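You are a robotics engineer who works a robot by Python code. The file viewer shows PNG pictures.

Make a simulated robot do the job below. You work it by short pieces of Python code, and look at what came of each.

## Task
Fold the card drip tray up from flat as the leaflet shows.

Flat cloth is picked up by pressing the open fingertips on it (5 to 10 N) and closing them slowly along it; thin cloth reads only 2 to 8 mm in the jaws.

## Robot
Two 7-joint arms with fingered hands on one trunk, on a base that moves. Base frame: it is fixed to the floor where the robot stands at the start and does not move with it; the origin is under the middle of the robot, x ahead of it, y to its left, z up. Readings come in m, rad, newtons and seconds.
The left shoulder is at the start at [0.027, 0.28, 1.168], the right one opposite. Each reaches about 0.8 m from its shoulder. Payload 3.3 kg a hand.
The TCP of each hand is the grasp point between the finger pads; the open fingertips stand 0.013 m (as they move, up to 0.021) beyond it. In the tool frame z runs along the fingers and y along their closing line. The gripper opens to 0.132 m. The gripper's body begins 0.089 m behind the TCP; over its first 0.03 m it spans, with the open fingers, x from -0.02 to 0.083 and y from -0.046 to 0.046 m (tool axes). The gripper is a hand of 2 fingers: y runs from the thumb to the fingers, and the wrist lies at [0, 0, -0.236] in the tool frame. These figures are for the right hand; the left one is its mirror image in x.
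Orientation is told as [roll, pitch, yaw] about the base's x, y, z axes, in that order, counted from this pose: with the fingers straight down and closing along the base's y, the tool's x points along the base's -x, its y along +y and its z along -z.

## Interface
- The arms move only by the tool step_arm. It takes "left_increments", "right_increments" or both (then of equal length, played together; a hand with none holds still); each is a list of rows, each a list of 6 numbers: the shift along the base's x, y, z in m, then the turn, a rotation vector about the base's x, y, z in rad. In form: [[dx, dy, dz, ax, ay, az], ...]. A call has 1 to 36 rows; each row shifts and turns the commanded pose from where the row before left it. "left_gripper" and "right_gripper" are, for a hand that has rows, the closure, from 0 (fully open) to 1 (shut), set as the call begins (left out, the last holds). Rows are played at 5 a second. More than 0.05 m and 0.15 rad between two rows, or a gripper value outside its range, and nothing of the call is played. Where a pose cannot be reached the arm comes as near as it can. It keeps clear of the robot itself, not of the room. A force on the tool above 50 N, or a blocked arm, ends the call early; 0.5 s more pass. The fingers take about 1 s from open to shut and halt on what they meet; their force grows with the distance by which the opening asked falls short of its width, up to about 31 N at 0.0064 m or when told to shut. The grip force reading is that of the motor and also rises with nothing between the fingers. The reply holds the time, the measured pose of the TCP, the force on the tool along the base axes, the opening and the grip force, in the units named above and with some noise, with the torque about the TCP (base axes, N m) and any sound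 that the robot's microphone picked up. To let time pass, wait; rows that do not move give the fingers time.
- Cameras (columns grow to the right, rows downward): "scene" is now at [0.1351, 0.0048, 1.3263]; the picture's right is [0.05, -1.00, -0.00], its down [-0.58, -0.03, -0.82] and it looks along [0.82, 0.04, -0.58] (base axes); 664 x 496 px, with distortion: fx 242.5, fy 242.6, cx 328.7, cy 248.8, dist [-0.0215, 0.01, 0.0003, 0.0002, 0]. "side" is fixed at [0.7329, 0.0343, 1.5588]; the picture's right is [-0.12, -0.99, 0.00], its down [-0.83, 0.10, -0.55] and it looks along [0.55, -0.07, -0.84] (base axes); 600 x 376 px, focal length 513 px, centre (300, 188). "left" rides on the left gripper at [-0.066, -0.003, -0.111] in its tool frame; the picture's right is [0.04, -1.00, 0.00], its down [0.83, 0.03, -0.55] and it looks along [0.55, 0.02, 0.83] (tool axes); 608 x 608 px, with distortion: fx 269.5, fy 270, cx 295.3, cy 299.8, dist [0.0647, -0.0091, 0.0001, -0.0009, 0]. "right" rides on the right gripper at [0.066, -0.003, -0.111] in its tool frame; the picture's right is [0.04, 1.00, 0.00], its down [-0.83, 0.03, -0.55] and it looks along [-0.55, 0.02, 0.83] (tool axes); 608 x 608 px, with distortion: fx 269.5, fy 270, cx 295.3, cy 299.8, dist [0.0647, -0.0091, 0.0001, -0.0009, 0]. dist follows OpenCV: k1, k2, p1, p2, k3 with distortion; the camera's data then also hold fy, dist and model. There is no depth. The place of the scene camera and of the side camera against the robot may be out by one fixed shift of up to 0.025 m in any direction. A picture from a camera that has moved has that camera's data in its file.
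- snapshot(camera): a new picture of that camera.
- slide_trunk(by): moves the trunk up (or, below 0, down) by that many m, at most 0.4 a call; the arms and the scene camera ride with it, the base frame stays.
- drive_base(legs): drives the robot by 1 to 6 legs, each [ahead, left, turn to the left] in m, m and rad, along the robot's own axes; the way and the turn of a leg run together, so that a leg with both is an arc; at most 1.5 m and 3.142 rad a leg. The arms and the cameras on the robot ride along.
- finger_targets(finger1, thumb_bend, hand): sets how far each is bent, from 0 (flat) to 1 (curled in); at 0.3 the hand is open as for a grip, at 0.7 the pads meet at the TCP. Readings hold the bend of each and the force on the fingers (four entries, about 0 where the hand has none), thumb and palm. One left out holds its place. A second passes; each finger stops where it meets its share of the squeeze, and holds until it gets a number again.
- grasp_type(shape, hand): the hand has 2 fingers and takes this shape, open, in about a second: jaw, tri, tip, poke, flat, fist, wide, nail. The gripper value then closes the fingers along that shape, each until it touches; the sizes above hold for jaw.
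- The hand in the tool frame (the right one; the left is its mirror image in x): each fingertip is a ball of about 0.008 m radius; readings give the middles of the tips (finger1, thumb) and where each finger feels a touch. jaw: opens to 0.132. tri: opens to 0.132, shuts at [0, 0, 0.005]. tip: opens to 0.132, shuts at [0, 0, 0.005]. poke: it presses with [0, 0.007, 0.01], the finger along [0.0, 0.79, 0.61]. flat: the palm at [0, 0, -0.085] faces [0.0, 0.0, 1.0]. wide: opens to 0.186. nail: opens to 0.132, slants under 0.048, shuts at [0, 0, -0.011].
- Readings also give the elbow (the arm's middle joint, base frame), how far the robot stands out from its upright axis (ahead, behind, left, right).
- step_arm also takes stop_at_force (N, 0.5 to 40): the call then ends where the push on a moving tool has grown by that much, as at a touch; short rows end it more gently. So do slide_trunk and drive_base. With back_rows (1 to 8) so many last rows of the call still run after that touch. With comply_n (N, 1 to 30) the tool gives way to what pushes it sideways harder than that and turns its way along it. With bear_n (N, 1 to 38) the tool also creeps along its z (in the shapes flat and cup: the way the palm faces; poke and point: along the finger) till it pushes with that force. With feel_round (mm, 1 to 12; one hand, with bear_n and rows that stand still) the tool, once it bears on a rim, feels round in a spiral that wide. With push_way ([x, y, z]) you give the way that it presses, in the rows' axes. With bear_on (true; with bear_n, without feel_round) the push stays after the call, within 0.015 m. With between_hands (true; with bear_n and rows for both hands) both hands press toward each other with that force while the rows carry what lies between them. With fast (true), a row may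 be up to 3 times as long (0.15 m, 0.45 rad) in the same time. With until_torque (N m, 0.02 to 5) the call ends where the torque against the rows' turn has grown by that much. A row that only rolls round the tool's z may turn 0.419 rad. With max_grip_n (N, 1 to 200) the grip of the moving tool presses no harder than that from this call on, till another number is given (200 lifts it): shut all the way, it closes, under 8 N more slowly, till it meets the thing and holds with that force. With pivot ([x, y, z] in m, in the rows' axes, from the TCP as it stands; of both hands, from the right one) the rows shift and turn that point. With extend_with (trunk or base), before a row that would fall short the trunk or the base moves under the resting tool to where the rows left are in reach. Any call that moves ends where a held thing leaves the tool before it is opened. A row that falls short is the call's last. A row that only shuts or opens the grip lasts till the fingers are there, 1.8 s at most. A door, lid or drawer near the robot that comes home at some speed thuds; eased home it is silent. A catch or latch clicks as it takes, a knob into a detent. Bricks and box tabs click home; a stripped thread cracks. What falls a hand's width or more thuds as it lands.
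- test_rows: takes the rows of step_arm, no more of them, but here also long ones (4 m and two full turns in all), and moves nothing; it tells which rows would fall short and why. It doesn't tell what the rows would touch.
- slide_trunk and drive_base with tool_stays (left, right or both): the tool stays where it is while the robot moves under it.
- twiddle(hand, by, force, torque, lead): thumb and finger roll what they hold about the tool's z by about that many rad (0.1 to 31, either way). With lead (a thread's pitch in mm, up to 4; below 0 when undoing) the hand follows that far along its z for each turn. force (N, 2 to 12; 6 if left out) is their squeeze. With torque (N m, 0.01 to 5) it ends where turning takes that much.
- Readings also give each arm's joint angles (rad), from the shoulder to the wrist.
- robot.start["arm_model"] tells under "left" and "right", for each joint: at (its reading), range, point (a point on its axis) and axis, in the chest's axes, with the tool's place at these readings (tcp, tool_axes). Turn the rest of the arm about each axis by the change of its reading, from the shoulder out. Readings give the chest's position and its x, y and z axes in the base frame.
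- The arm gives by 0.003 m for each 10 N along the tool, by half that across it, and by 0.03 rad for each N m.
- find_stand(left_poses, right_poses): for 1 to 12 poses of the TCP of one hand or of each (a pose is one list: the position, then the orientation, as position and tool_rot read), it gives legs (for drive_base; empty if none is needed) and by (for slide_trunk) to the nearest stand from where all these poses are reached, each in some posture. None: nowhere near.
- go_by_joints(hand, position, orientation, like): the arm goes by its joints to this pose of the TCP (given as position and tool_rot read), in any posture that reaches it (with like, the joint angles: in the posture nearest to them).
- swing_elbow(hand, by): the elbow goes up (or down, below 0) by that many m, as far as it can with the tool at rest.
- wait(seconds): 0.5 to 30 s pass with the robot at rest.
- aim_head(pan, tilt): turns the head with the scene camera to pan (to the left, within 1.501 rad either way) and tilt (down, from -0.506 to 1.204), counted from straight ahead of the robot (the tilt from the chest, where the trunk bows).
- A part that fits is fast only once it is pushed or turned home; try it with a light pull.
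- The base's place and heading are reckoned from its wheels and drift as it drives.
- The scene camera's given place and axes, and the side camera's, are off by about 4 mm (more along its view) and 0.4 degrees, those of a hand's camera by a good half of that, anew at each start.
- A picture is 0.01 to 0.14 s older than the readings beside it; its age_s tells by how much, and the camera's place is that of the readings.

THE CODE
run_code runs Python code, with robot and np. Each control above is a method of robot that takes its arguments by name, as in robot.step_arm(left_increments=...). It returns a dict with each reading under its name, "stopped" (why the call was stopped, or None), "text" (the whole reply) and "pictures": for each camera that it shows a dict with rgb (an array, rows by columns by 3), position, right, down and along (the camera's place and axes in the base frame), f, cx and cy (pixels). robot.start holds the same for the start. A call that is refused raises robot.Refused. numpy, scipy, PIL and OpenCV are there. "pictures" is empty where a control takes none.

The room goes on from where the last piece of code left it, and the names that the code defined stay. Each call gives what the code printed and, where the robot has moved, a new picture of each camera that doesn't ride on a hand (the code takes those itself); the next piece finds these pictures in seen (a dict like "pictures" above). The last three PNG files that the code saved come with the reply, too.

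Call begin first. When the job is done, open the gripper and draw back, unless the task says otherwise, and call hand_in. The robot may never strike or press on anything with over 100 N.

Request:
begin()

```text
The code runs in /workdir/runs/start0.
t: 0.0
left_position: [0.3868, 0.1345, 1.0137]
left_tool_rot: [0.0, 0.001, 0.001]
left_wrist_force: [0.8, 0.6, 0.2]
left_moment: [0.01, 0.02, 0.03]
left_opening: 0.1319
left_finger_force: 0.0
left_shape: jaw
left_bend: [0.3, 0.3]
left_finger forces: [0.1, 0.1, 0.1, 0.0, 0.0, 0.0]
left_fingertips: [[-0.0001, 0.0746, 0.0052], [0.0002, -0.0752, 0.0057]]
left_joint angles: [2.178, 0.213, -1.796, 1.637, -1.44, 0.55, -1.745]
left_elbow: [0.2732, 0.3153, 1.3219]
right_position: [0.374, -0.1683, 1.0643]
right_tool_rot: [0.001, 0.001, 0.0]
right_wrist_force: [-0.1, 0.0, 0.4]
right_moment: [-0.01, -0.02, 0.03]
right_opening: 0.1316
right_finger_force: 0.1
right_shape: jaw
right_bend: [0.3, 0.3]
right_finger forces: [0.0, 0.1, 0.0, 0.0, 0.1, 0.0]
right_fingertips: [[0.0, 0.0734, 0.0053], [0.0001, -0.0738, 0.0052]]
right_joint angles: [2.353, 0.3, -1.855, 1.698, -1.445, 0.695, 1.339]
right_elbow: [0.2431, -0.3383, 1.359]
trunk travel left (down, up): [-0.45, 0.311]
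robot x, y, heading: [0.0056, 0.004, -0.002]
stands out: [0.478, 0.28, 0.374, 0.403]
chest position: [0.0117, -0.0006, 1.1676]
chest axes: [[0.9993, 0.0, -0.0372], [0.0, 1.0, 0.0002], [0.0372, -0.0002, 0.9993]]
head pan, tilt: [0.047, 0.609]
at 0 s; pictures: scene, side
```

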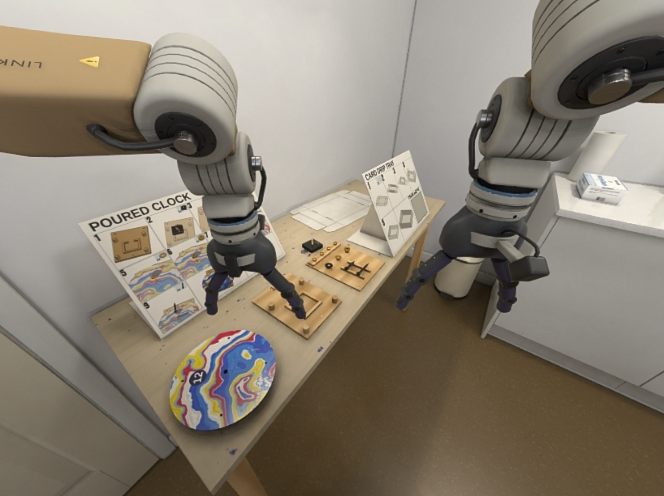

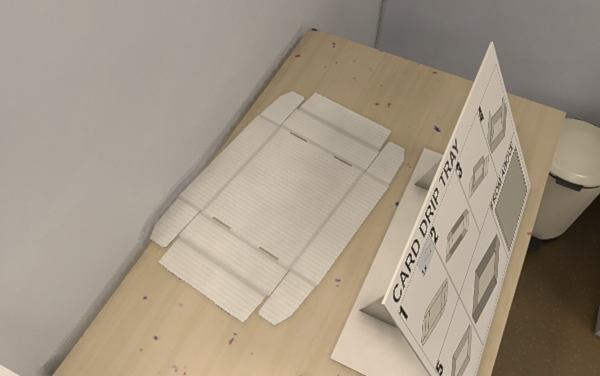

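```python
import cv2, json
from PIL import Image
def save(img,name,scale=1,crop=None):
    a=img['rgb'] if isinstance(img,dict) else img
    if crop is not None:
        x0,y0,x1,y1=crop; a=a[y0:y1,x0:x1]
    if scale!=1: a=cv2.resize(a,None,fx=scale,fy=scale,interpolation=cv2.INTER_CUBIC)
    Image.fromarray(a).save(name)
print(robot.start.keys())
for k,v in robot.start['pictures'].items():
    print(k,{a:b for a,b in v.items() if a!='rgb'})
print(robot.start['arm_model'])
save(robot.start['pictures']['scene'],'a.png',2)
save(robot.start['pictures']['side'],'b.png',2.5)
```

```text
dict_keys(['stopped', 'text', 't', 'left_position', 'left_tool_rot', 'left_wrist_force', 'left_moment', 'left_opening', 'left_finger_force', 'left_shape', 'left_bend', 'left_finger forces', 'left_fingertips', 'left_joint angles', 'left_elbow', 'right_position', 'right_tool_rot', 'right_wrist_force', 'right_moment', 'right_opening', 'right_finger_force', 'right_shape', 'right_bend', 'right_finger forces', 'right_fingertips', 'right_joint angles', 'right_elbow', 'trunk travel left (down, up)', 'robot x, y, heading', 'stands out', 'chest position', 'chest axes', 'head pan, tilt', 'pictures', 'arm_model'])
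scene {'position': array([0.1351, 0.0048, 1.3263]), 'right': array([ 4.650e-02, -9.989e-01, -4.000e-04]), 'down': array([-0.5751, -0.0265, -0.8176]), 'along': array([ 0.8167,  0.0382, -0.5757]), 'f': 242.5, 'cx': 328.7, 'cy': 248.8, 'fy': 242.6, 'dist': array([-0.0215,  0.01  ,  0.0003,  0.0002,  0.    ]), 'model': 'radial', 'age_s': 0.096}
right {'position': array([ 0.3065, -0.1714,  1.1742]), 'right': array([-4.070e-02,  9.992e-01, -3.000e-04]), 'down': array([0.8331, 0.0341, 0.5521]), 'along': array([ 0.5516,  0.0223, -0.8338]), 'f': 269.5, 'cx': 295.3, 'cy': 299.8, 'fy': 270.0, 'dist': array([ 0.0647, -0.0091,  0.0001, -0.0009,  0.    ]), 'model': 'radial', 'age_s': 0.088}
left {'position': array([0.4531, 0.1327, 1.1266]), 'right': array([-3.970e-02, -9.992e-01, -8.000e-04]), 'down': array([-0.8319,  0.0326,  0.554 ]), 'along': array([-0.5535,  0.0227, -0.8325]), 'f': 269.5, 'cx': 295.3, 'cy': 299.8, 'fy': 270.0, 'dist': array([ 0.0647, -0.0091,  0.0001, -0.0009,  0.    ]), 'model': 'radial', 'age_s': 0.074}
side {'position': array([0.7329, 0.0343, 1.5588]), 'right': array([-0.1193, -0.9929,  0.    ]), 'down': array([-0.8298,  0.0997, -0.5491]), 'along': array([ 0.5452, -0.0655, -0.8358]), 'f': 512.9, 'cx': 300.0, 'cy': 188.0, 'age_s': 0.099}
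{'left': {'at': [2.17782, 0.2131, -1.79664, 1.63694, -1.43955, 0.54891, -1.74533], 'range': [[-1.15192, 2.96706], [-0.40143, 2.56563], [-2.56563, 2.56563], [0.03491, 2.51327], [-1.46608, 1.46608], [-2.00713, 2.00713], [-3.00197, 3.00197]], 'point': [[0.0154, 0.2144, 0.0008], [0.0154, 0.2804, 0.0008], [0.0853, 0.2989, 0.0498], [0.2569, 0.3151, 0.1622], [0.3284, 0.1283, 0.1577], [0.3671, 0.1347, 0.0989], [0.3693, 0.1347, 0.0439]], 'axis': [[0.0, -1.0, 0.0002], [-0.5737, 0.0001, 0.8191], [-0.8006, -0.2116, -0.5606], [0.5203, 0.2188, -0.8255], [-0.8185, -0.1482, -0.5551], [-0.1735, 0.9848, -0.007], [-0.0402, 0.0001, 0.9992]], 'slides': [False, False, False, False, False, False, False], 'tcp': [0.3766, 0.1347, -0.1373], 'tool_axes': [[-0.9992, -0.0001, -0.0402], [-0.0001, 1.0, -0.0001], [0.0402, -0.0001, -0.9992]]}, 'right': {'at': [2.35201, 0.29985, -1.85563, 1.69855, -1.44548, 0.69516, 1.33884], 'range': [[-1.15192, 2.96706], [-0.40143, 2.56563], [-2.56563, 2.56563], [0.03491, 2.51327], [-1.46608, 1.46608], [-2.00713, 2.00713], [-3.00197, 3.00197]], 'point': [[0.0154, -0.214, 0.0009], [0.0154, -0.28, 0.0009], [0.0744, -0.3058, 0.0599], [0.2234, -0.34, 0.1976], [0.3052, -0.1575, 0.1999], [0.3515, -0.168, 0.1473], [0.3537, -0.168, 0.0924]], 'axis': [[0.0, -1.0, 0.0002], [0.7069, -0.0001, -0.7073], [0.6757, -0.2952, 0.6755], [-0.6198, 0.2685, 0.7374], [0.721, -0.1761, 0.6701], [0.2299, 0.9732, 0.0083], [0.0401, -0.0009, -0.9992]], 'slides': [False, False, False, False, False, False, False], 'tcp': [0.3609, -0.1682, -0.0888], 'tool_axes': [[-0.9992, 0.0003, -0.0401], [0.0003, 1.0, -0.0009], [0.0401, -0.0009, -0.9992]]}}
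at 0 s; pictures: a.png, b.png
```

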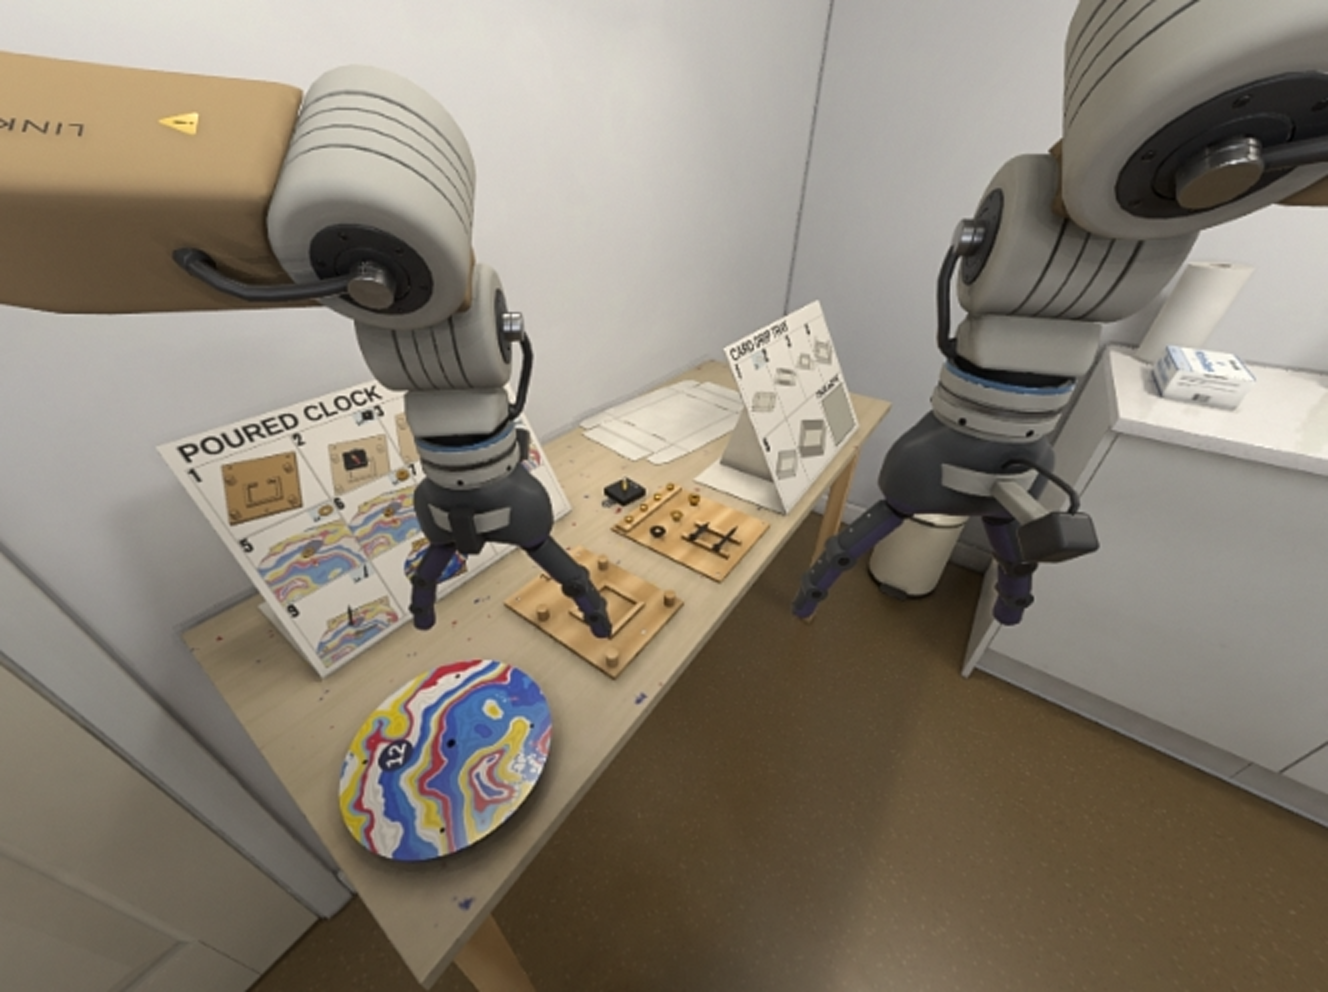

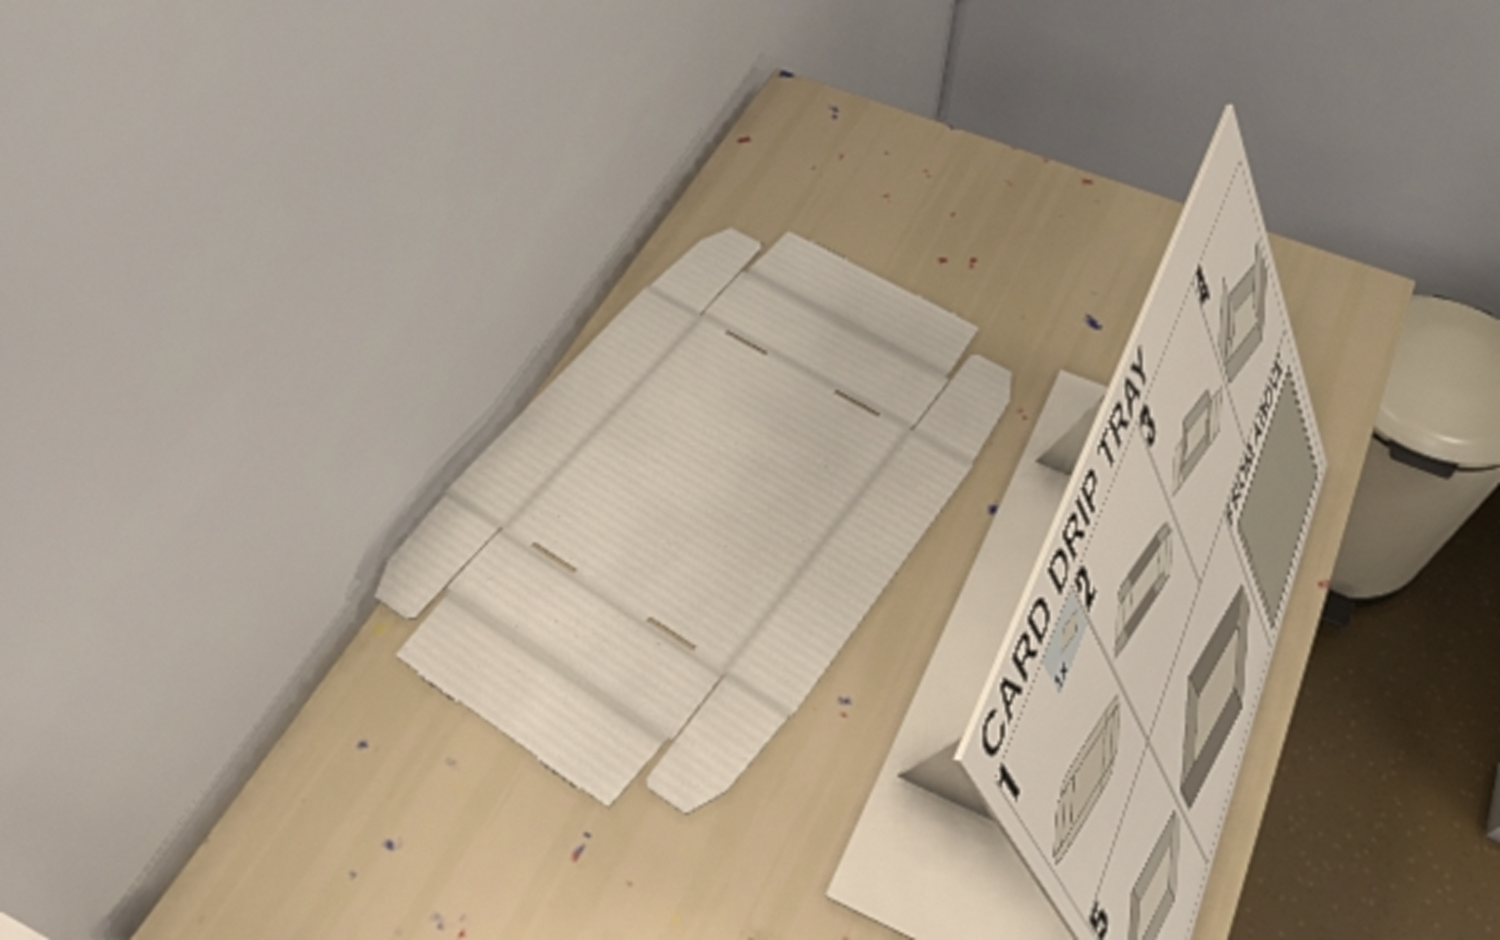

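```python
def Kd(c):
    K=np.array([[c['f'],0,c['cx']],[0,c.get('fy',c['f']),c['cy']],[0,0,1.]])
    return K,np.array(c.get('dist',np.zeros(5)),float)
def Rc(c): return np.stack([c['right'],c['down'],c['along']],1)
def ray(c,u,v):
    K,d=Kd(c)
    p=cv2.undistortPointsIter(np.array([[[u,v]]],float),K,d,None,None,(cv2.TERM_CRITERIA_COUNT|cv2.TERM_CRITERIA_EPS,50,1e-9))[0,0]
    r=Rc(c)@np.array([p[0],p[1],1.]); return np.array(c['position'],float),r/np.linalg.norm(r)
def onz(c,u,v,z):
    o,r=ray(c,u,v); return o+r*(z-o[2])/r[2]
def proj(c,P):
    K,d=Kd(c); P=np.atleast_2d(P).astype(float)
    q=(P-np.array(c['position']))@Rc(c)
    uv,_=cv2.projectPoints(q,np.zeros(3),np.zeros(3),K,d); return uv[:,0,:]
def tri(obs):
    A=np.zeros((3,3));b=np.zeros(3);rs=[]
    for c,u,v in obs:
        o,r=ray(c,u,v);M=np.eye(3)-np.outer(r,r);A+=M;b+=M@o;rs.append((o,M))
    P=np.linalg.solve(A,b); return P,[round(float(np.linalg.norm(M@(P-o))),4) for o,M in rs]
np.set_printoptions(precision=4,suppress=True,linewidth=160)
S0=robot.start['pictures']['scene'];D0=robot.start['pictures']['side']
pairs={'tblRfar':((891,403),(1413,281)),'tblLfar':((712,359),(777,70)),'leafTL':((724,350),(958,760)),'leafTR':((818,300),(1230,104)),'leafBR':((859,428),(1327,466)),'baseNear':((694,479),(828,893)),'earNR':((659,465),(688,812)),'earNL':((579,425),(378,597))}
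for k,(a,b) in pairs.items():
    print(k,tri([(S0,a[0]/2,a[1]/2),(D0,b[0]/2.5,b[1]/2.5)]))
save(S0,'a.png',6,(270,135,460,275))
```

```text
tblRfar (array([ 1.3386, -0.5552,  0.8027]), [0.004, 0.004])
tblLfar (array([ 1.6429, -0.0983,  0.8042]), [0.0009, 0.0009])
leafTL (array([ 0.9031, -0.0668,  1.0755]), [0.0015, 0.0015])
leafTR (array([ 1.2589, -0.2956,  1.0736]), [0.0023, 0.0023])
leafBR (array([ 1.1771, -0.4231,  0.8082]), [0.0033, 0.0033])
baseNear (array([ 0.9259, -0.0314,  0.8154]), [0.0023, 0.0023])
earNR (array([0.9844, 0.0412, 0.8093]), [0.0, 0.0])
earNL (array([1.1502, 0.2326, 0.8122]), [0.0033, 0.0033])
at 0 s; pictures: a.png
```

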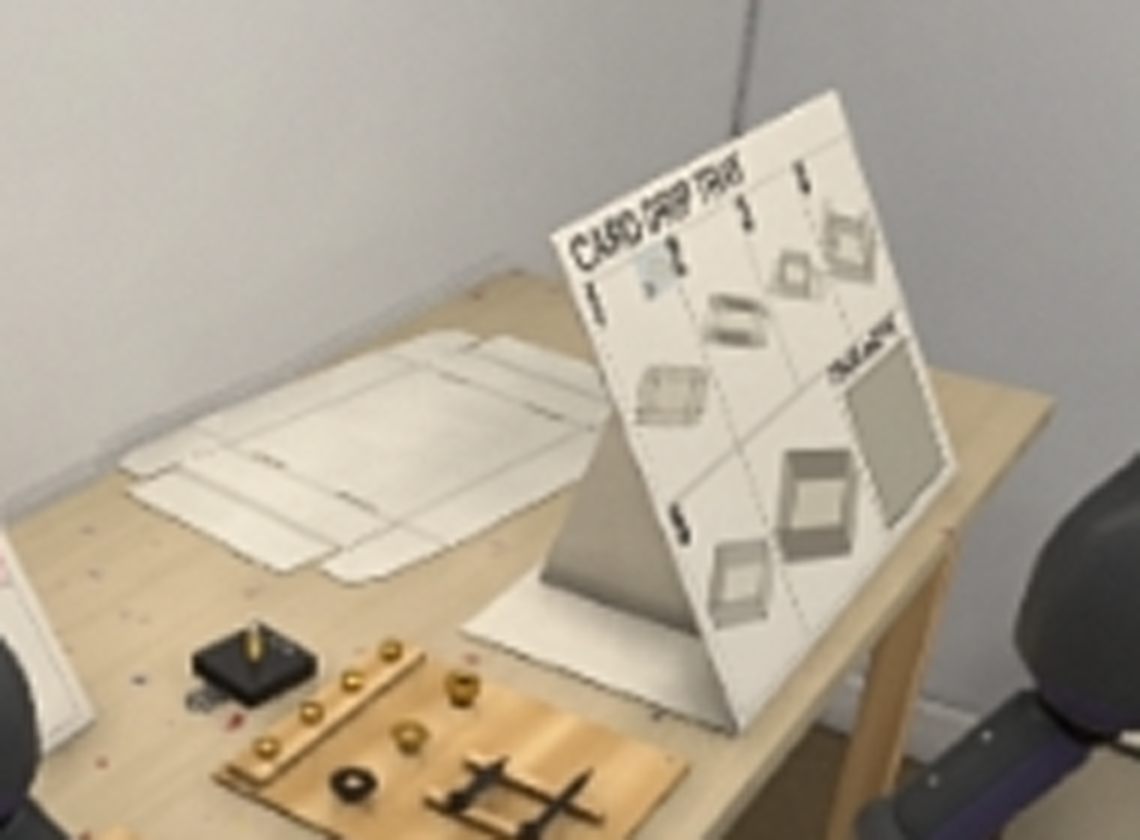

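```python
ims=[]
for pan,tilt in [(-0.7,0.7),(-1.45,0.7),(1.3,0.7)]:
    r=robot.aim_head(pan=pan,tilt=tilt)
    c=r['pictures'].get('scene') or robot.snapshot(camera='scene')['pictures']['scene']
    ims.append(c)
for i,c in enumerate(ims): save(c,f'p{i}.png',1.5)
r=robot.aim_head(pan=0,tilt=0.7)
print(r['text'])
for nm,(u,v) in {'tblNearFront':(425,987),'tblNearBack':(180,630),'tblRfar':(891,403)}.items():
    print(nm,onz(S0,u/2,v/2,0.805))
for nm,(u,v) in {'cabcorner':(964,677),'cabR':(1328,828),'bin':(900,600),'leg':(806,620),'wallL':(330,917)}.items():
    print(nm,onz(S0,u/2,v/2,0.0))
```

```text
t: 7.7
left_position: [0.3868, 0.1347, 1.0134]
left_tool_rot: [0.0, 0.001, 0.001]
left_wrist_force: [1.1, 0.3, -0.4]
left_moment: [0.01, -0.02, 0.02]
left_opening: 0.1319
left_finger_force: 0.2
left_shape: jaw
left_bend: [0.3, 0.3]
left_finger forces: [0.0, 0.0, 0.0, 0.1, 0.0, 0.0]
left_fingertips: [[-0.0001, 0.0746, 0.0052], [0.0002, -0.0752, 0.0057]]
left_joint angles: [2.176, 0.213, -1.798, 1.637, -1.44, 0.55, -1.745]
left_elbow: [0.2749, 0.3129, 1.318]
right_position: [0.3744, -0.1686, 1.0642]
right_tool_rot: [0.001, 0.001, 0.0]
right_wrist_force: [0.9, 0.9, 0.8]
right_moment: [-0.03, -0.01, -0.01]
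right_opening: 0.1316
right_finger_force: 0.2
right_shape: jaw
right_bend: [0.3, 0.3]
right_finger forces: [0.1, 0.0, 0.1, 0.0, 0.1, 0.0]
right_fingertips: [[0.0, 0.0734, 0.0053], [0.0001, -0.0738, 0.0052]]
right_joint angles: [2.351, 0.298, -1.857, 1.695, -1.445, 0.696, 1.335]
right_elbow: [0.2431, -0.3383, 1.359]
trunk travel left (down, up): [-0.45, 0.311]
robot x, y, heading: [0.0056, 0.004, -0.002]
stands out: [0.478, 0.28, 0.374, 0.403]
chest position: [0.0117, -0.0006, 1.1676]
chest axes: [[0.9993, 0.0, -0.0372], [0.0, 1.0, 0.0002], [0.0372, -0.0002, 0.9993]]
head pan, tilt: [-0.002, 0.7]
tblNearFront [0.2121 0.1881 0.805 ]
tblNearBack [0.5333 0.6728 0.805 ]
tblRfar [ 1.3291 -0.5472  0.805 ]
cabcorner [ 1.087  -0.9113  0.    ]
cabR [ 0.7124 -1.5839  0.    ]
bin [ 1.4063 -0.8265  0.    ]
leg [ 1.2968 -0.4619  0.    ]
wallL [0.4256 0.7217 0.    ]
at 8 s; pictures: scene, side, p0.png, p1.png, p2.png
```

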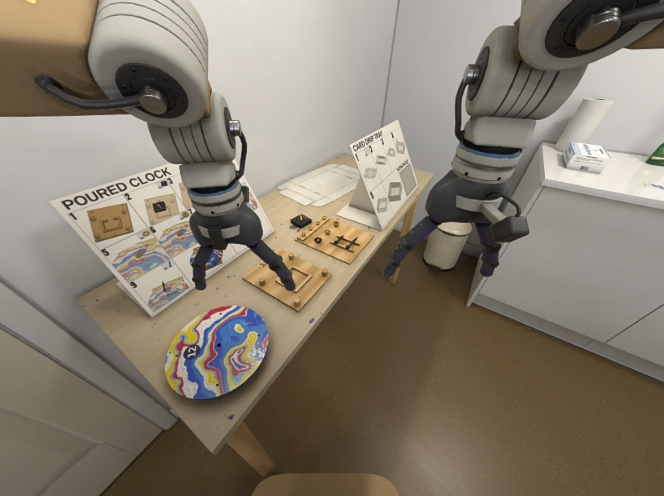

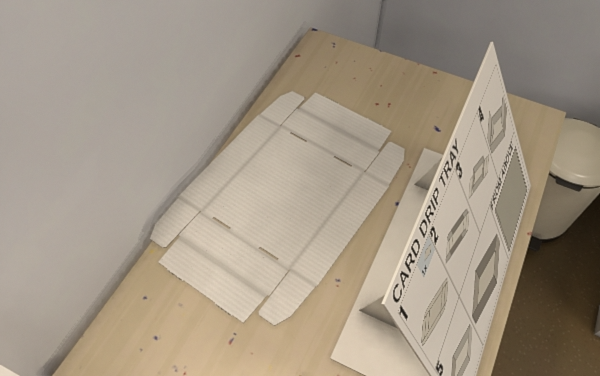

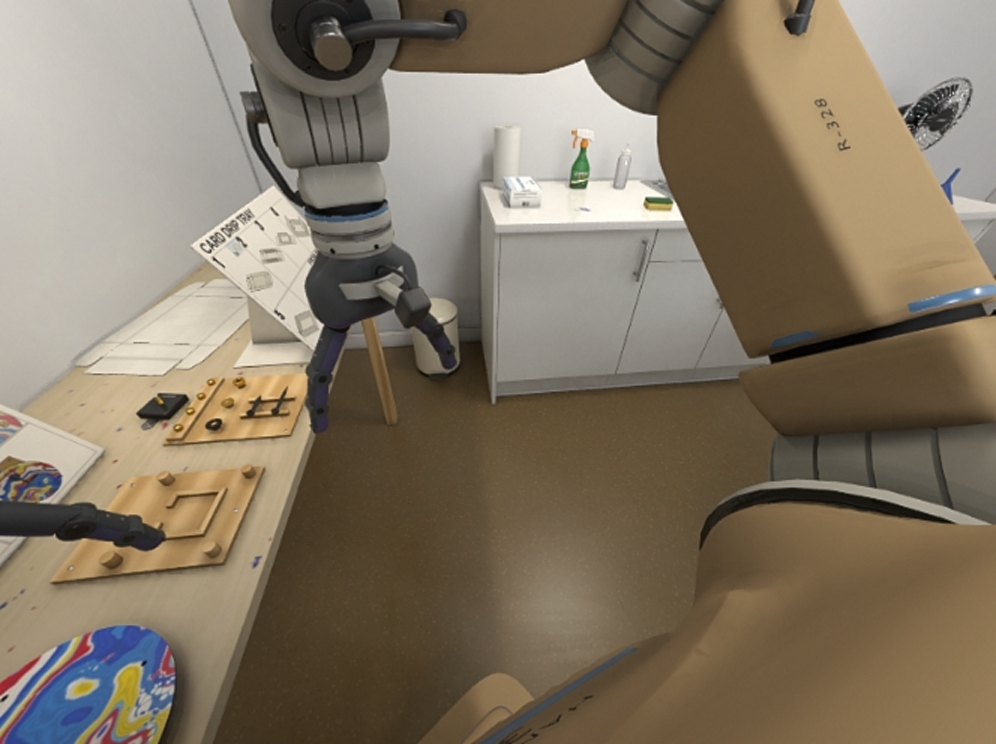

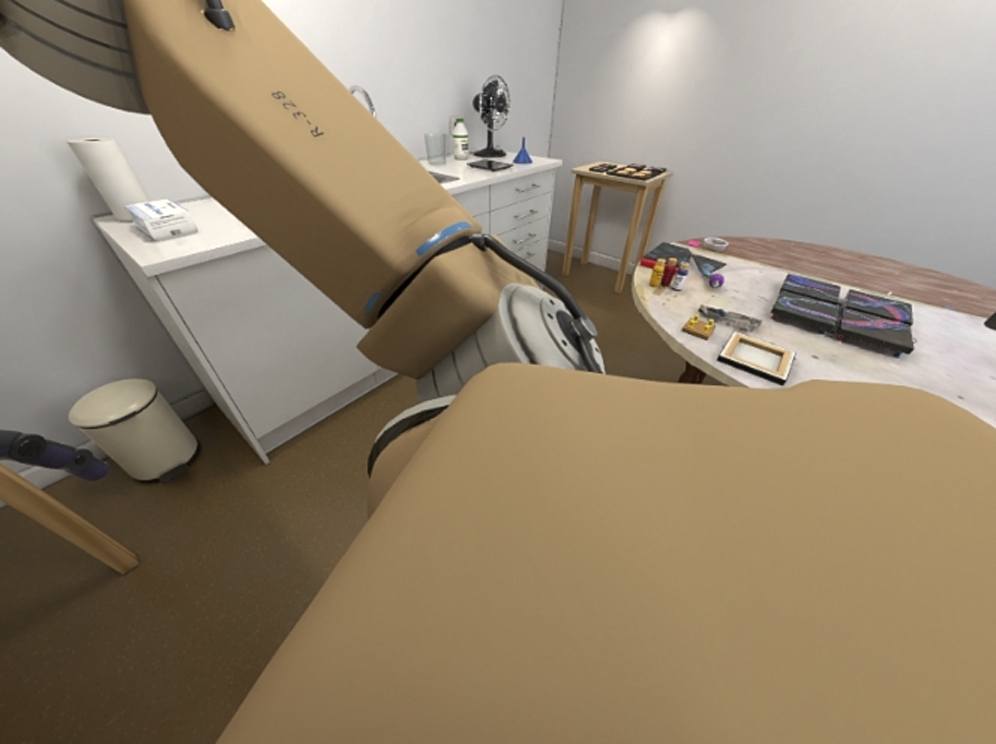

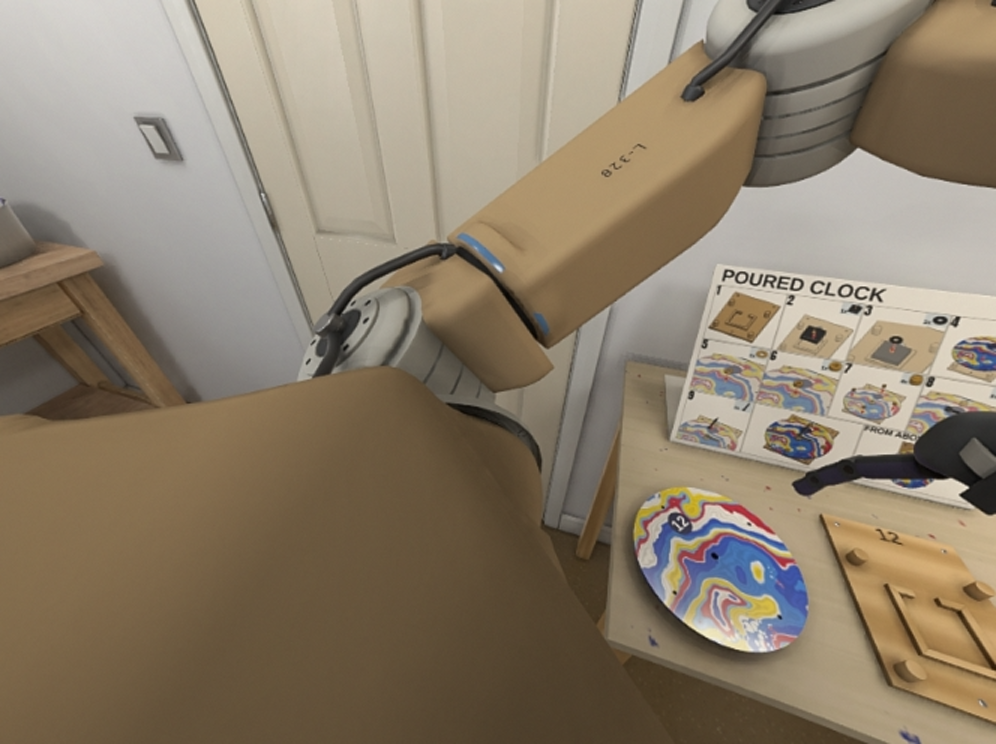

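```python
from scipy.spatial.transform import Rotation as Rot
TH=np.radians(56.5); OW=np.array([1.335,-0.552,0.])
def Rz(a): return Rot.from_euler('z',a).as_matrix()
RW=Rz(TH)
def toW(p): return (np.array(p)-OW)@RW
def frW(p): return np.array(p)@RW.T+OW
for u,v in [(635,290),(660,340),(700,375),(650,250)]:
    print('round',toW(onz(ims[1],u/1.5,v/1.5,0.75)))
print('cab',toW(onz(ims[0],492/1.5,403/1.5,0)),toW(onz(ims[0],740/1.5,378/1.5,0)),'leg',toW(onz(ims[0],392/1.5,424/1.5,0)))
bl={'earNR':(688,812),'earNL':(378,597),'flapNL':(397,655),'flapNR':(610,804),'cNL':(501,528),'cNR':(724,674),'cFL':(701,314),'cFR':(912,428),'flapFL':(789,232),'flapFR':(978,327),'earFR':(1010,372),'earFL':(728,227),'sNR':(793,714),'sFR':(974,462),'sNL':(447,491),'sFL':(648,286)}
for k,(u,v) in bl.items(): print(k,toW(onz(D0,u/2.5,v/2.5,0.808)))
r=robot.slide_trunk(by=0.25); print(r['text'])
```

```text
round [-1.4913  0.9733  0.75  ]
round [-1.2585  1.1477  0.75  ]
round [-1.1766  1.278   0.75  ]
round [-1.8664  0.8729  0.75  ]
cab [-0.4225 -0.0159  0.    ] [-1.8153 -0.0553  0.    ] leg [0.0712 0.0721 0.    ]
earNR [0.3015 0.6194 0.808 ]
earNL [0.5517 0.5839 0.808 ]
flapNL [0.5162 0.6127 0.808 ]
flapNR [0.3455 0.636  0.808 ]
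cNL [0.5081 0.503  0.808 ]
cNR [0.3231 0.5306 0.808 ]
cFL [0.4749 0.2745 0.808 ]
cFR [0.2903 0.3006 0.808 ]
flapFL [0.4519 0.1678 0.808 ]
flapFR [0.2818 0.1919 0.808 ]
earFR [0.2452 0.2215 0.808 ]
earFL [0.4979 0.1848 0.808 ]
sNR [0.2724 0.5353 0.808 ]
sFR [0.24   0.3081 0.808 ]
sNL [0.5577 0.4946 0.808 ]
sFL [0.5247 0.268  0.808 ]
t: 11.3
left_position: [0.3864, 0.1346, 1.2638]
left_tool_rot: [0.0, 0.001, 0.001]
left_wrist_force: [-0.1, 0.4, 0.1]
left_moment: [0.01, -0.02, -0.02]
left_opening: 0.1319
left_finger_force: 0.0
left_shape: jaw
left_bend: [0.3, 0.3]
left_finger forces: [0.0, 0.1, 0.0, 0.1, 0.0, 0.0]
left_fingertips: [[-0.0001, 0.0746, 0.0052], [0.0002, -0.0752, 0.0057]]
left_joint angles: [2.128, 0.204, -1.787, 1.593, -1.466, 0.539, -1.784]
left_elbow: [0.2716, 0.3133, 1.5669]
right_position: [0.3732, -0.1687, 1.314]
right_tool_rot: [0.001, 0.001, 0.0]
right_wrist_force: [0.1, 0.2, -0.1]
right_moment: [-0.05, -0.02, -0.03]
right_opening: 0.1316
right_finger_force: 0.1
right_shape: jaw
right_bend: [0.3, 0.3]
right_finger forces: [0.1, 0.0, 0.1, 0.0, 0.0, 0.0]
right_fingertips: [[0.0, 0.0734, 0.0053], [0.0001, -0.0738, 0.0052]]
right_joint angles: [2.311, 0.286, -1.862, 1.658, -1.459, 0.695, 1.304]
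right_elbow: [0.2403, -0.3339, 1.6043]
trunk travel left (down, up): [-0.7, 0.061]
robot x, y, heading: [0.0056, 0.004, -0.002]
stands out: [0.478, 0.28, 0.373, 0.4]
chest position: [0.0066, -0.0003, 1.417]
chest axes: [[1.0, 0.0, -0.0045], [0.0, 1.0, 0.0002], [0.0045, -0.0002, 1.0]]
head pan, tilt: [-0.002, 0.7]
at 11 s; pictures: scene, side
```

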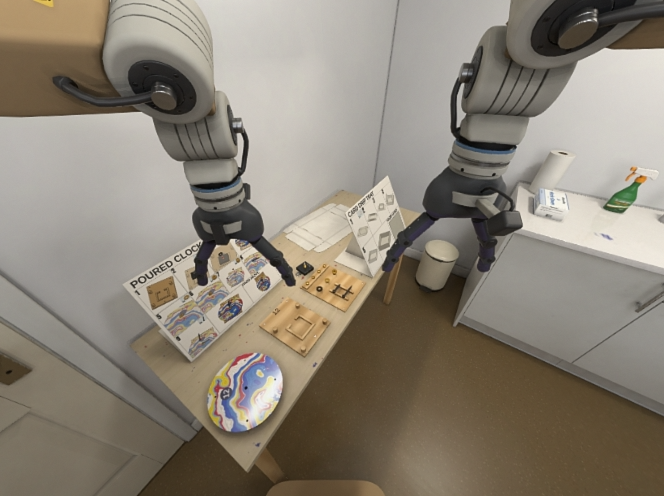

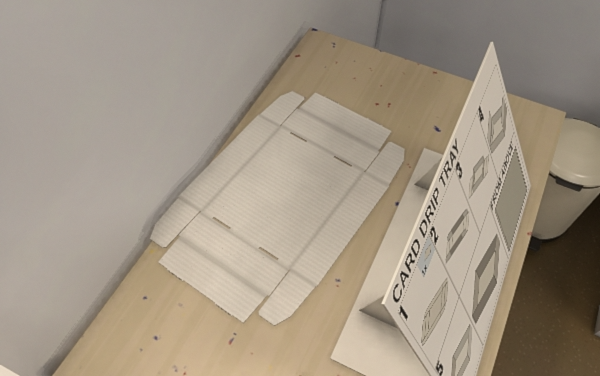

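```python
def base(r):
    x,y,h=r['robot x, y, heading']; return toW([x,y,0])[:2],h-TH
t=frW([-0.52,0.6,0])
r=robot.drive_base(legs=[[t[0]-0.005,t[1]-0.004,0],[0,0,TH]])
print(r['stopped'],base(r)); print(r['text'])
```

```text
None (array([-0.529 ,  0.5875]), np.float64(0.035888972623203785))
t: 18.7
left_position: [0.6424, -0.273, 1.2645]
left_tool_rot: [0.0, 0.002, 1.019]
left_wrist_force: [0.6, 0.2, -0.2]
left_moment: [0.01, 0.01, -0.01]
left_opening: 0.1319
left_finger_force: 0.0
left_shape: jaw
left_bend: [0.3, 0.3]
left_finger forces: [0.0, 0.1, 0.0, 0.0, 0.1, 0.1]
left_fingertips: [[-0.0001, 0.0746, 0.0052], [0.0002, -0.0752, 0.0057]]
left_joint angles: [2.129, 0.202, -1.787, 1.59, -1.466, 0.541, -1.785]
left_elbow: [0.43, -0.2799, 1.5664]
right_position: [0.8928, -0.4425, 1.3129]
right_tool_rot: [-0.001, 0.002, 1.02]
right_wrist_force: [-0.6, 1.0, 1.0]
right_moment: [0.01, -0.01, -0.02]
right_opening: 0.1316
right_finger_force: 0.1
right_shape: jaw
right_bend: [0.3, 0.3]
right_finger forces: [0.0, 0.1, 0.0, 0.0, 0.0, 0.1]
right_fingertips: [[0.0, 0.0734, 0.0053], [0.0001, -0.0738, 0.0052]]
right_joint angles: [2.311, 0.286, -1.862, 1.656, -1.461, 0.695, 1.302]
right_elbow: [0.9681, -0.6455, 1.6058]
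trunk travel left (down, up): [-0.699, 0.062]
robot x, y, heading: [0.5531, -0.6688, 1.022]
stands out: [0.479, 0.308, 0.373, 0.399]
chest position: [0.5565, -0.6681, 1.4174]
chest axes: [[0.5241, 0.8517, -0.0045], [-0.8517, 0.5241, -0.0003], [0.0021, 0.0039, 1.0]]
head pan, tilt: [-0.002, 0.7]
at 19 s; pictures: scene, side
```

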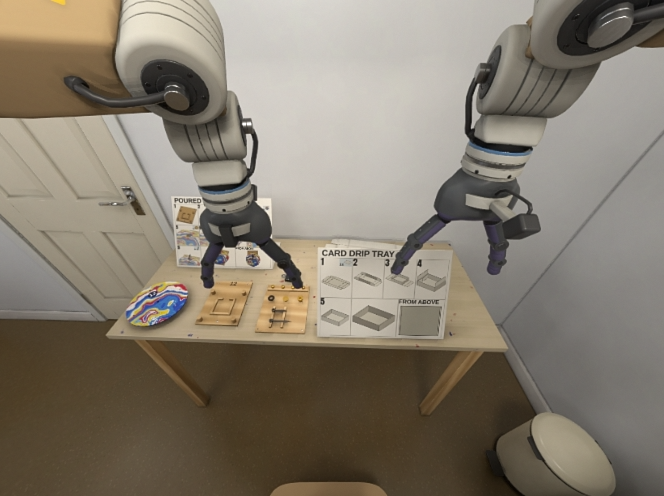

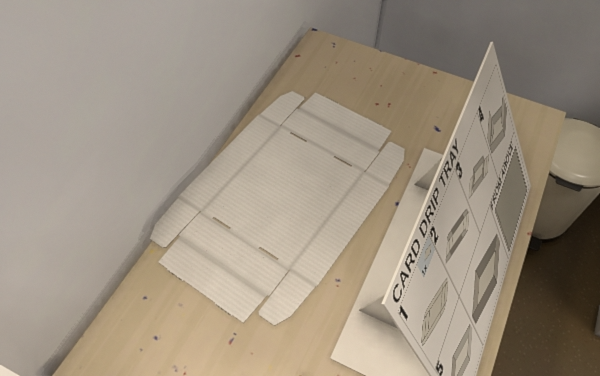

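```python
R0=np.diag([-1.,1,-1])
ST={'r':r}
def upd(r):
    if 'left_position' in r: ST['r']=r
    return r
def pose(h,r=None):
    r=r or ST['r']
    return toW(r[h+'_position']), RW.T@Rot.from_euler('xyz',r[h+'_tool_rot']).as_matrix()@R0
def ori(yaw=0,pitch=0,roll=0):
    # degrees, in W: pitch>0 tips the fingers forward (+X), roll>0 tips them to +Y, yaw first about the tool's own axis
    return Rot.from_euler('x',roll,degrees=True).as_matrix()@Rot.from_euler('y',-pitch,degrees=True).as_matrix()@Rz(np.radians(yaw))@R0
def rpy(R): return Rot.from_matrix(RW@R@R0.T).as_euler('xyz')
def seg(p0,Ra,p1,Rb,n):
    dp=RW@(np.array(p1)-p0)/n; rv=RW@Rot.from_matrix(Rb@Ra.T).as_rotvec()/n
    return [list(map(float,np.r_[dp,rv]))]*n
def nseg(p0,Ra,p1,Rb,v,w):
    return max(1,int(np.ceil(max(np.linalg.norm(np.array(p1)-p0)/v,Rot.from_matrix(Rb@Ra.T).magnitude()/w))))
def plan(L=None,R=None,v=0.03,w=0.12):
    # L,R: lists of (pos,rot|None) waypoints, of equal length
    W={h:x for h,x in (('left',L),('right',R)) if x is not None}
    cur={h:pose(h) for h in W}; rows={h:[] for h in W}
    for i in range(len(next(iter(W.values())))):
        tg={}
        for h in W:
            p,Q=W[h][i]; tg[h]=(cur[h][0] if p is None else np.array(p,float),cur[h][1] if Q is None else Q)
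        n=max(nseg(*cur[h],*tg[h],v,w) for h in W)
        for h in W: rows[h]+=seg(*cur[h],*tg[h],n); cur[h]=tg[h]
    return rows,cur
def brief(r=None,hs=('left','right')):
    r=r or ST['r']
    for h in hs:
        p,Q=pose(h,r)
        print(f" {h[0]} p{p} z{np.round(Q[:,2],2)} y{np.round(Q[:,1],2)} F{np.round(np.array(r[h+'_wrist_force'])@RW,1)} op{r[h+'_opening']} gf{r[h+'_finger_force']} ff{r[h+'_finger forces'][:2]+r[h+'_finger forces'][4:]} el{np.round(toW(r[h+'_elbow']),2)}")
    ex={k:v for k,v in r.items() if any(s in k for s in ('sound','touch','heard'))}
    print(' t',r['t'],'stopped',r['stopped'],ex)
def extra(r):
    out=[l for l in r['text'].split('\n') if not l.startswith(('left_','right_','t:','trunk travel','robot x','stands out','chest ','head pan'))]
    if out: print('  >>',' | '.join(out))
def go(L=None,R=None,v=0.03,w=0.12,lg=None,rg=None,hold=0,quiet=False,**kw):
    if isinstance(L,tuple): L=[L]
    if isinstance(R,tuple): R=[R]
    rows,tg=plan(L,R,v,w)
    for h in rows: rows[h]=rows[h]+[[0.]*6]*hold
    n=len(next(iter(rows.values())))
    for i in range(0,n,36):
        a={h+'_increments':rows[h][i:i+36] for h in rows}
        if lg is not None: a['left_gripper']=lg
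        if rg is not None: a['right_gripper']=rg
        r=upd(robot.step_arm(**a,**kw)); extra(r)
        if r['stopped']: break
    if not quiet:
        brief(r,tuple(rows))
    for h in rows:
        p,Q=pose(h); e=np.linalg.norm(p-tg[h][0]); ea=Rot.from_matrix(Q@tg[h][1].T).magnitude()
        if e>0.003 or ea>0.03: print('  !! off',h,np.round(p-tg[h][0],4),round(ea,3))
    return r
def test(L=None,R=None,v=0.5,w=1.0):
    if isinstance(L,tuple): L=[L]
    if isinstance(R,tuple): R=[R]
    rows,tg=plan(L,R,v,w)
    r=robot.test_rows(**{h+'_increments':rows[h] for h in rows}); print(r['text']); return r
def snap(cam):
    r=robot.snapshot(camera=cam); return r['pictures'][cam]
test(R=([-0.15,0.42,1.02],ori(0,25)))
```

```text
every row is in reach
right fingertips at the last pose, as now bent (base frame): [[0.841, -0.404, 1.017], [0.965, -0.486, 1.017]]
at 19 s; pictures: scene, side
```

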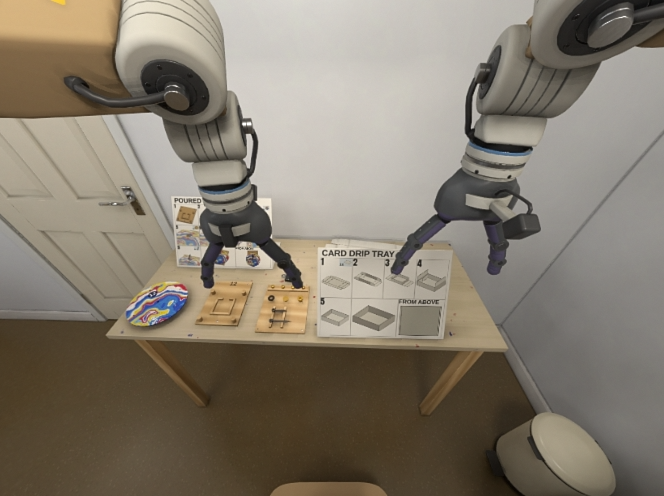

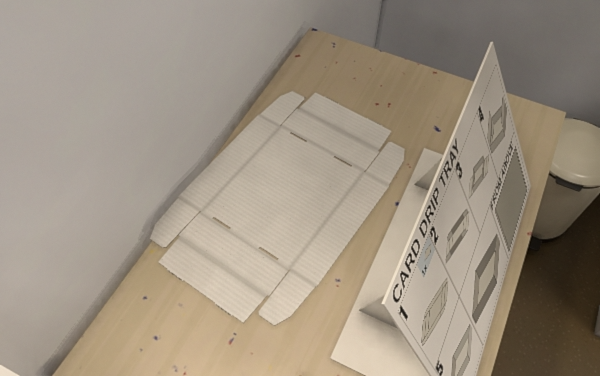

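```python
go(R=[([-0.12,0.42,1.1],ori(0,25)),([-0.025,0.415,0.98],ori(0,25))])
c=snap('right'); save(c,'a.png',2); LF=c
```

```text
>> right joints allow a turn about the tool's z of: [4.887, -4.363]
 r p[-0.0258  0.414   0.9805] z[ 0.42 -0.   -0.91] y[0. 1. 0.] F[-0.2 -0.6 -1. ] op0.1316 gf0.1 ff[0.2, 0.1, 0.0, 0.0] el[-0.21  0.26  1.39]
 t 22.7 stopped None {}
at 23 s; pictures: scene, side, a.png
```

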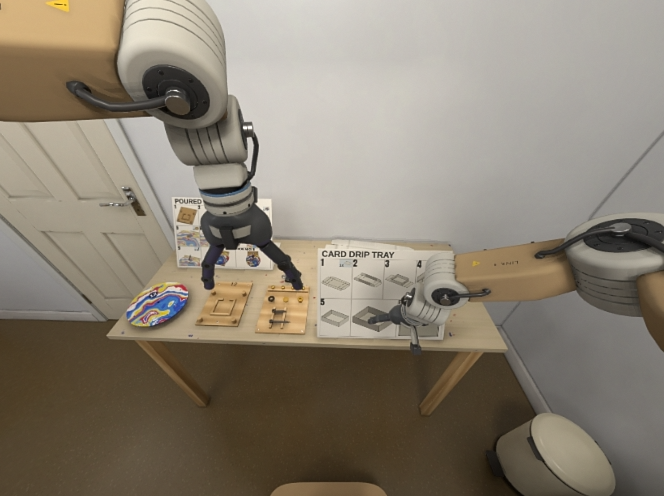

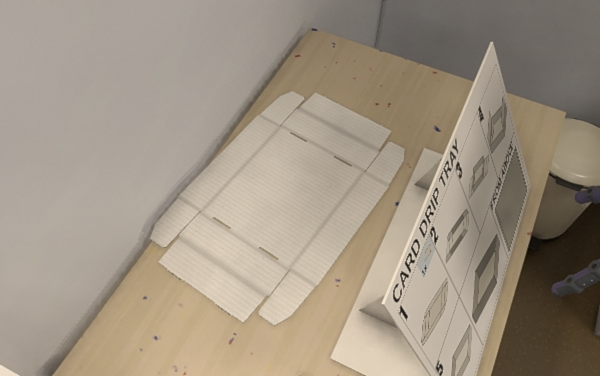

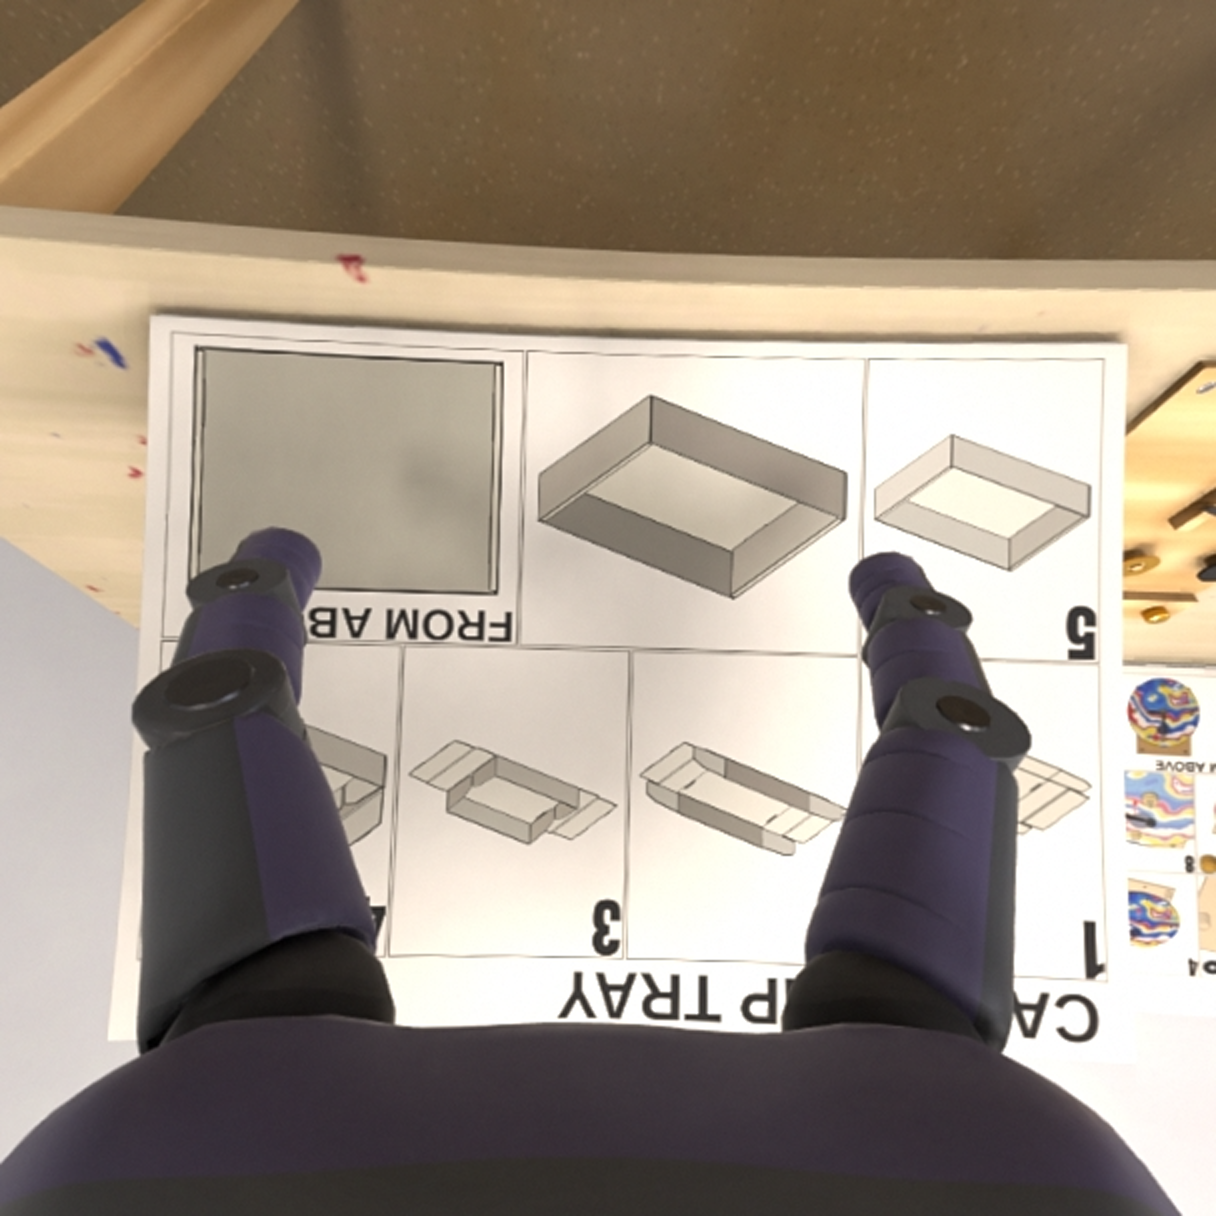

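```python
def extra(r):
    out=[l for l in r['text'].split('\n') if not l.startswith(('left_','right_','t:','trunk travel','robot x','stands out','chest ','head pan','right joints allow','left joints allow'))]
    if out: print('  >>',' | '.join(out))
def up(c): return np.ascontiguousarray(c['rgb'][::-1,::-1])
go(R=([0.06,0.32,1.06],ori(0,32)))
c1=snap('right'); save(up(c1),'a.png',3,(60,150,560,500))
go(R=([0.06,0.51,1.06],ori(0,32)))
c2=snap('right'); save(up(c2),'b.png',3,(60,150,560,500))
```

```text
r p[0.0603 0.3209 1.062 ] z[ 0.53  0.   -0.85] y[-0.  1.  0.] F[-0.3 -0.2  0.2] op0.1316 gf0.1 ff[0.0, 0.0, 0.0, 0.0] el[-0.23  0.2   1.42]
 t 24.9 stopped None {}
 r p[0.0604 0.5095 1.0602] z[ 0.53 -0.   -0.85] y[0.01 1.   0.  ] F[ 0.1 -0.  -0.5] op0.1316 gf0.0 ff[0.0, 0.1, 0.0, 0.1] el[-0.21  0.36  1.4 ]
 t 26.8 stopped None {}
at 27 s; pictures: scene, side, a.png, b.png
```

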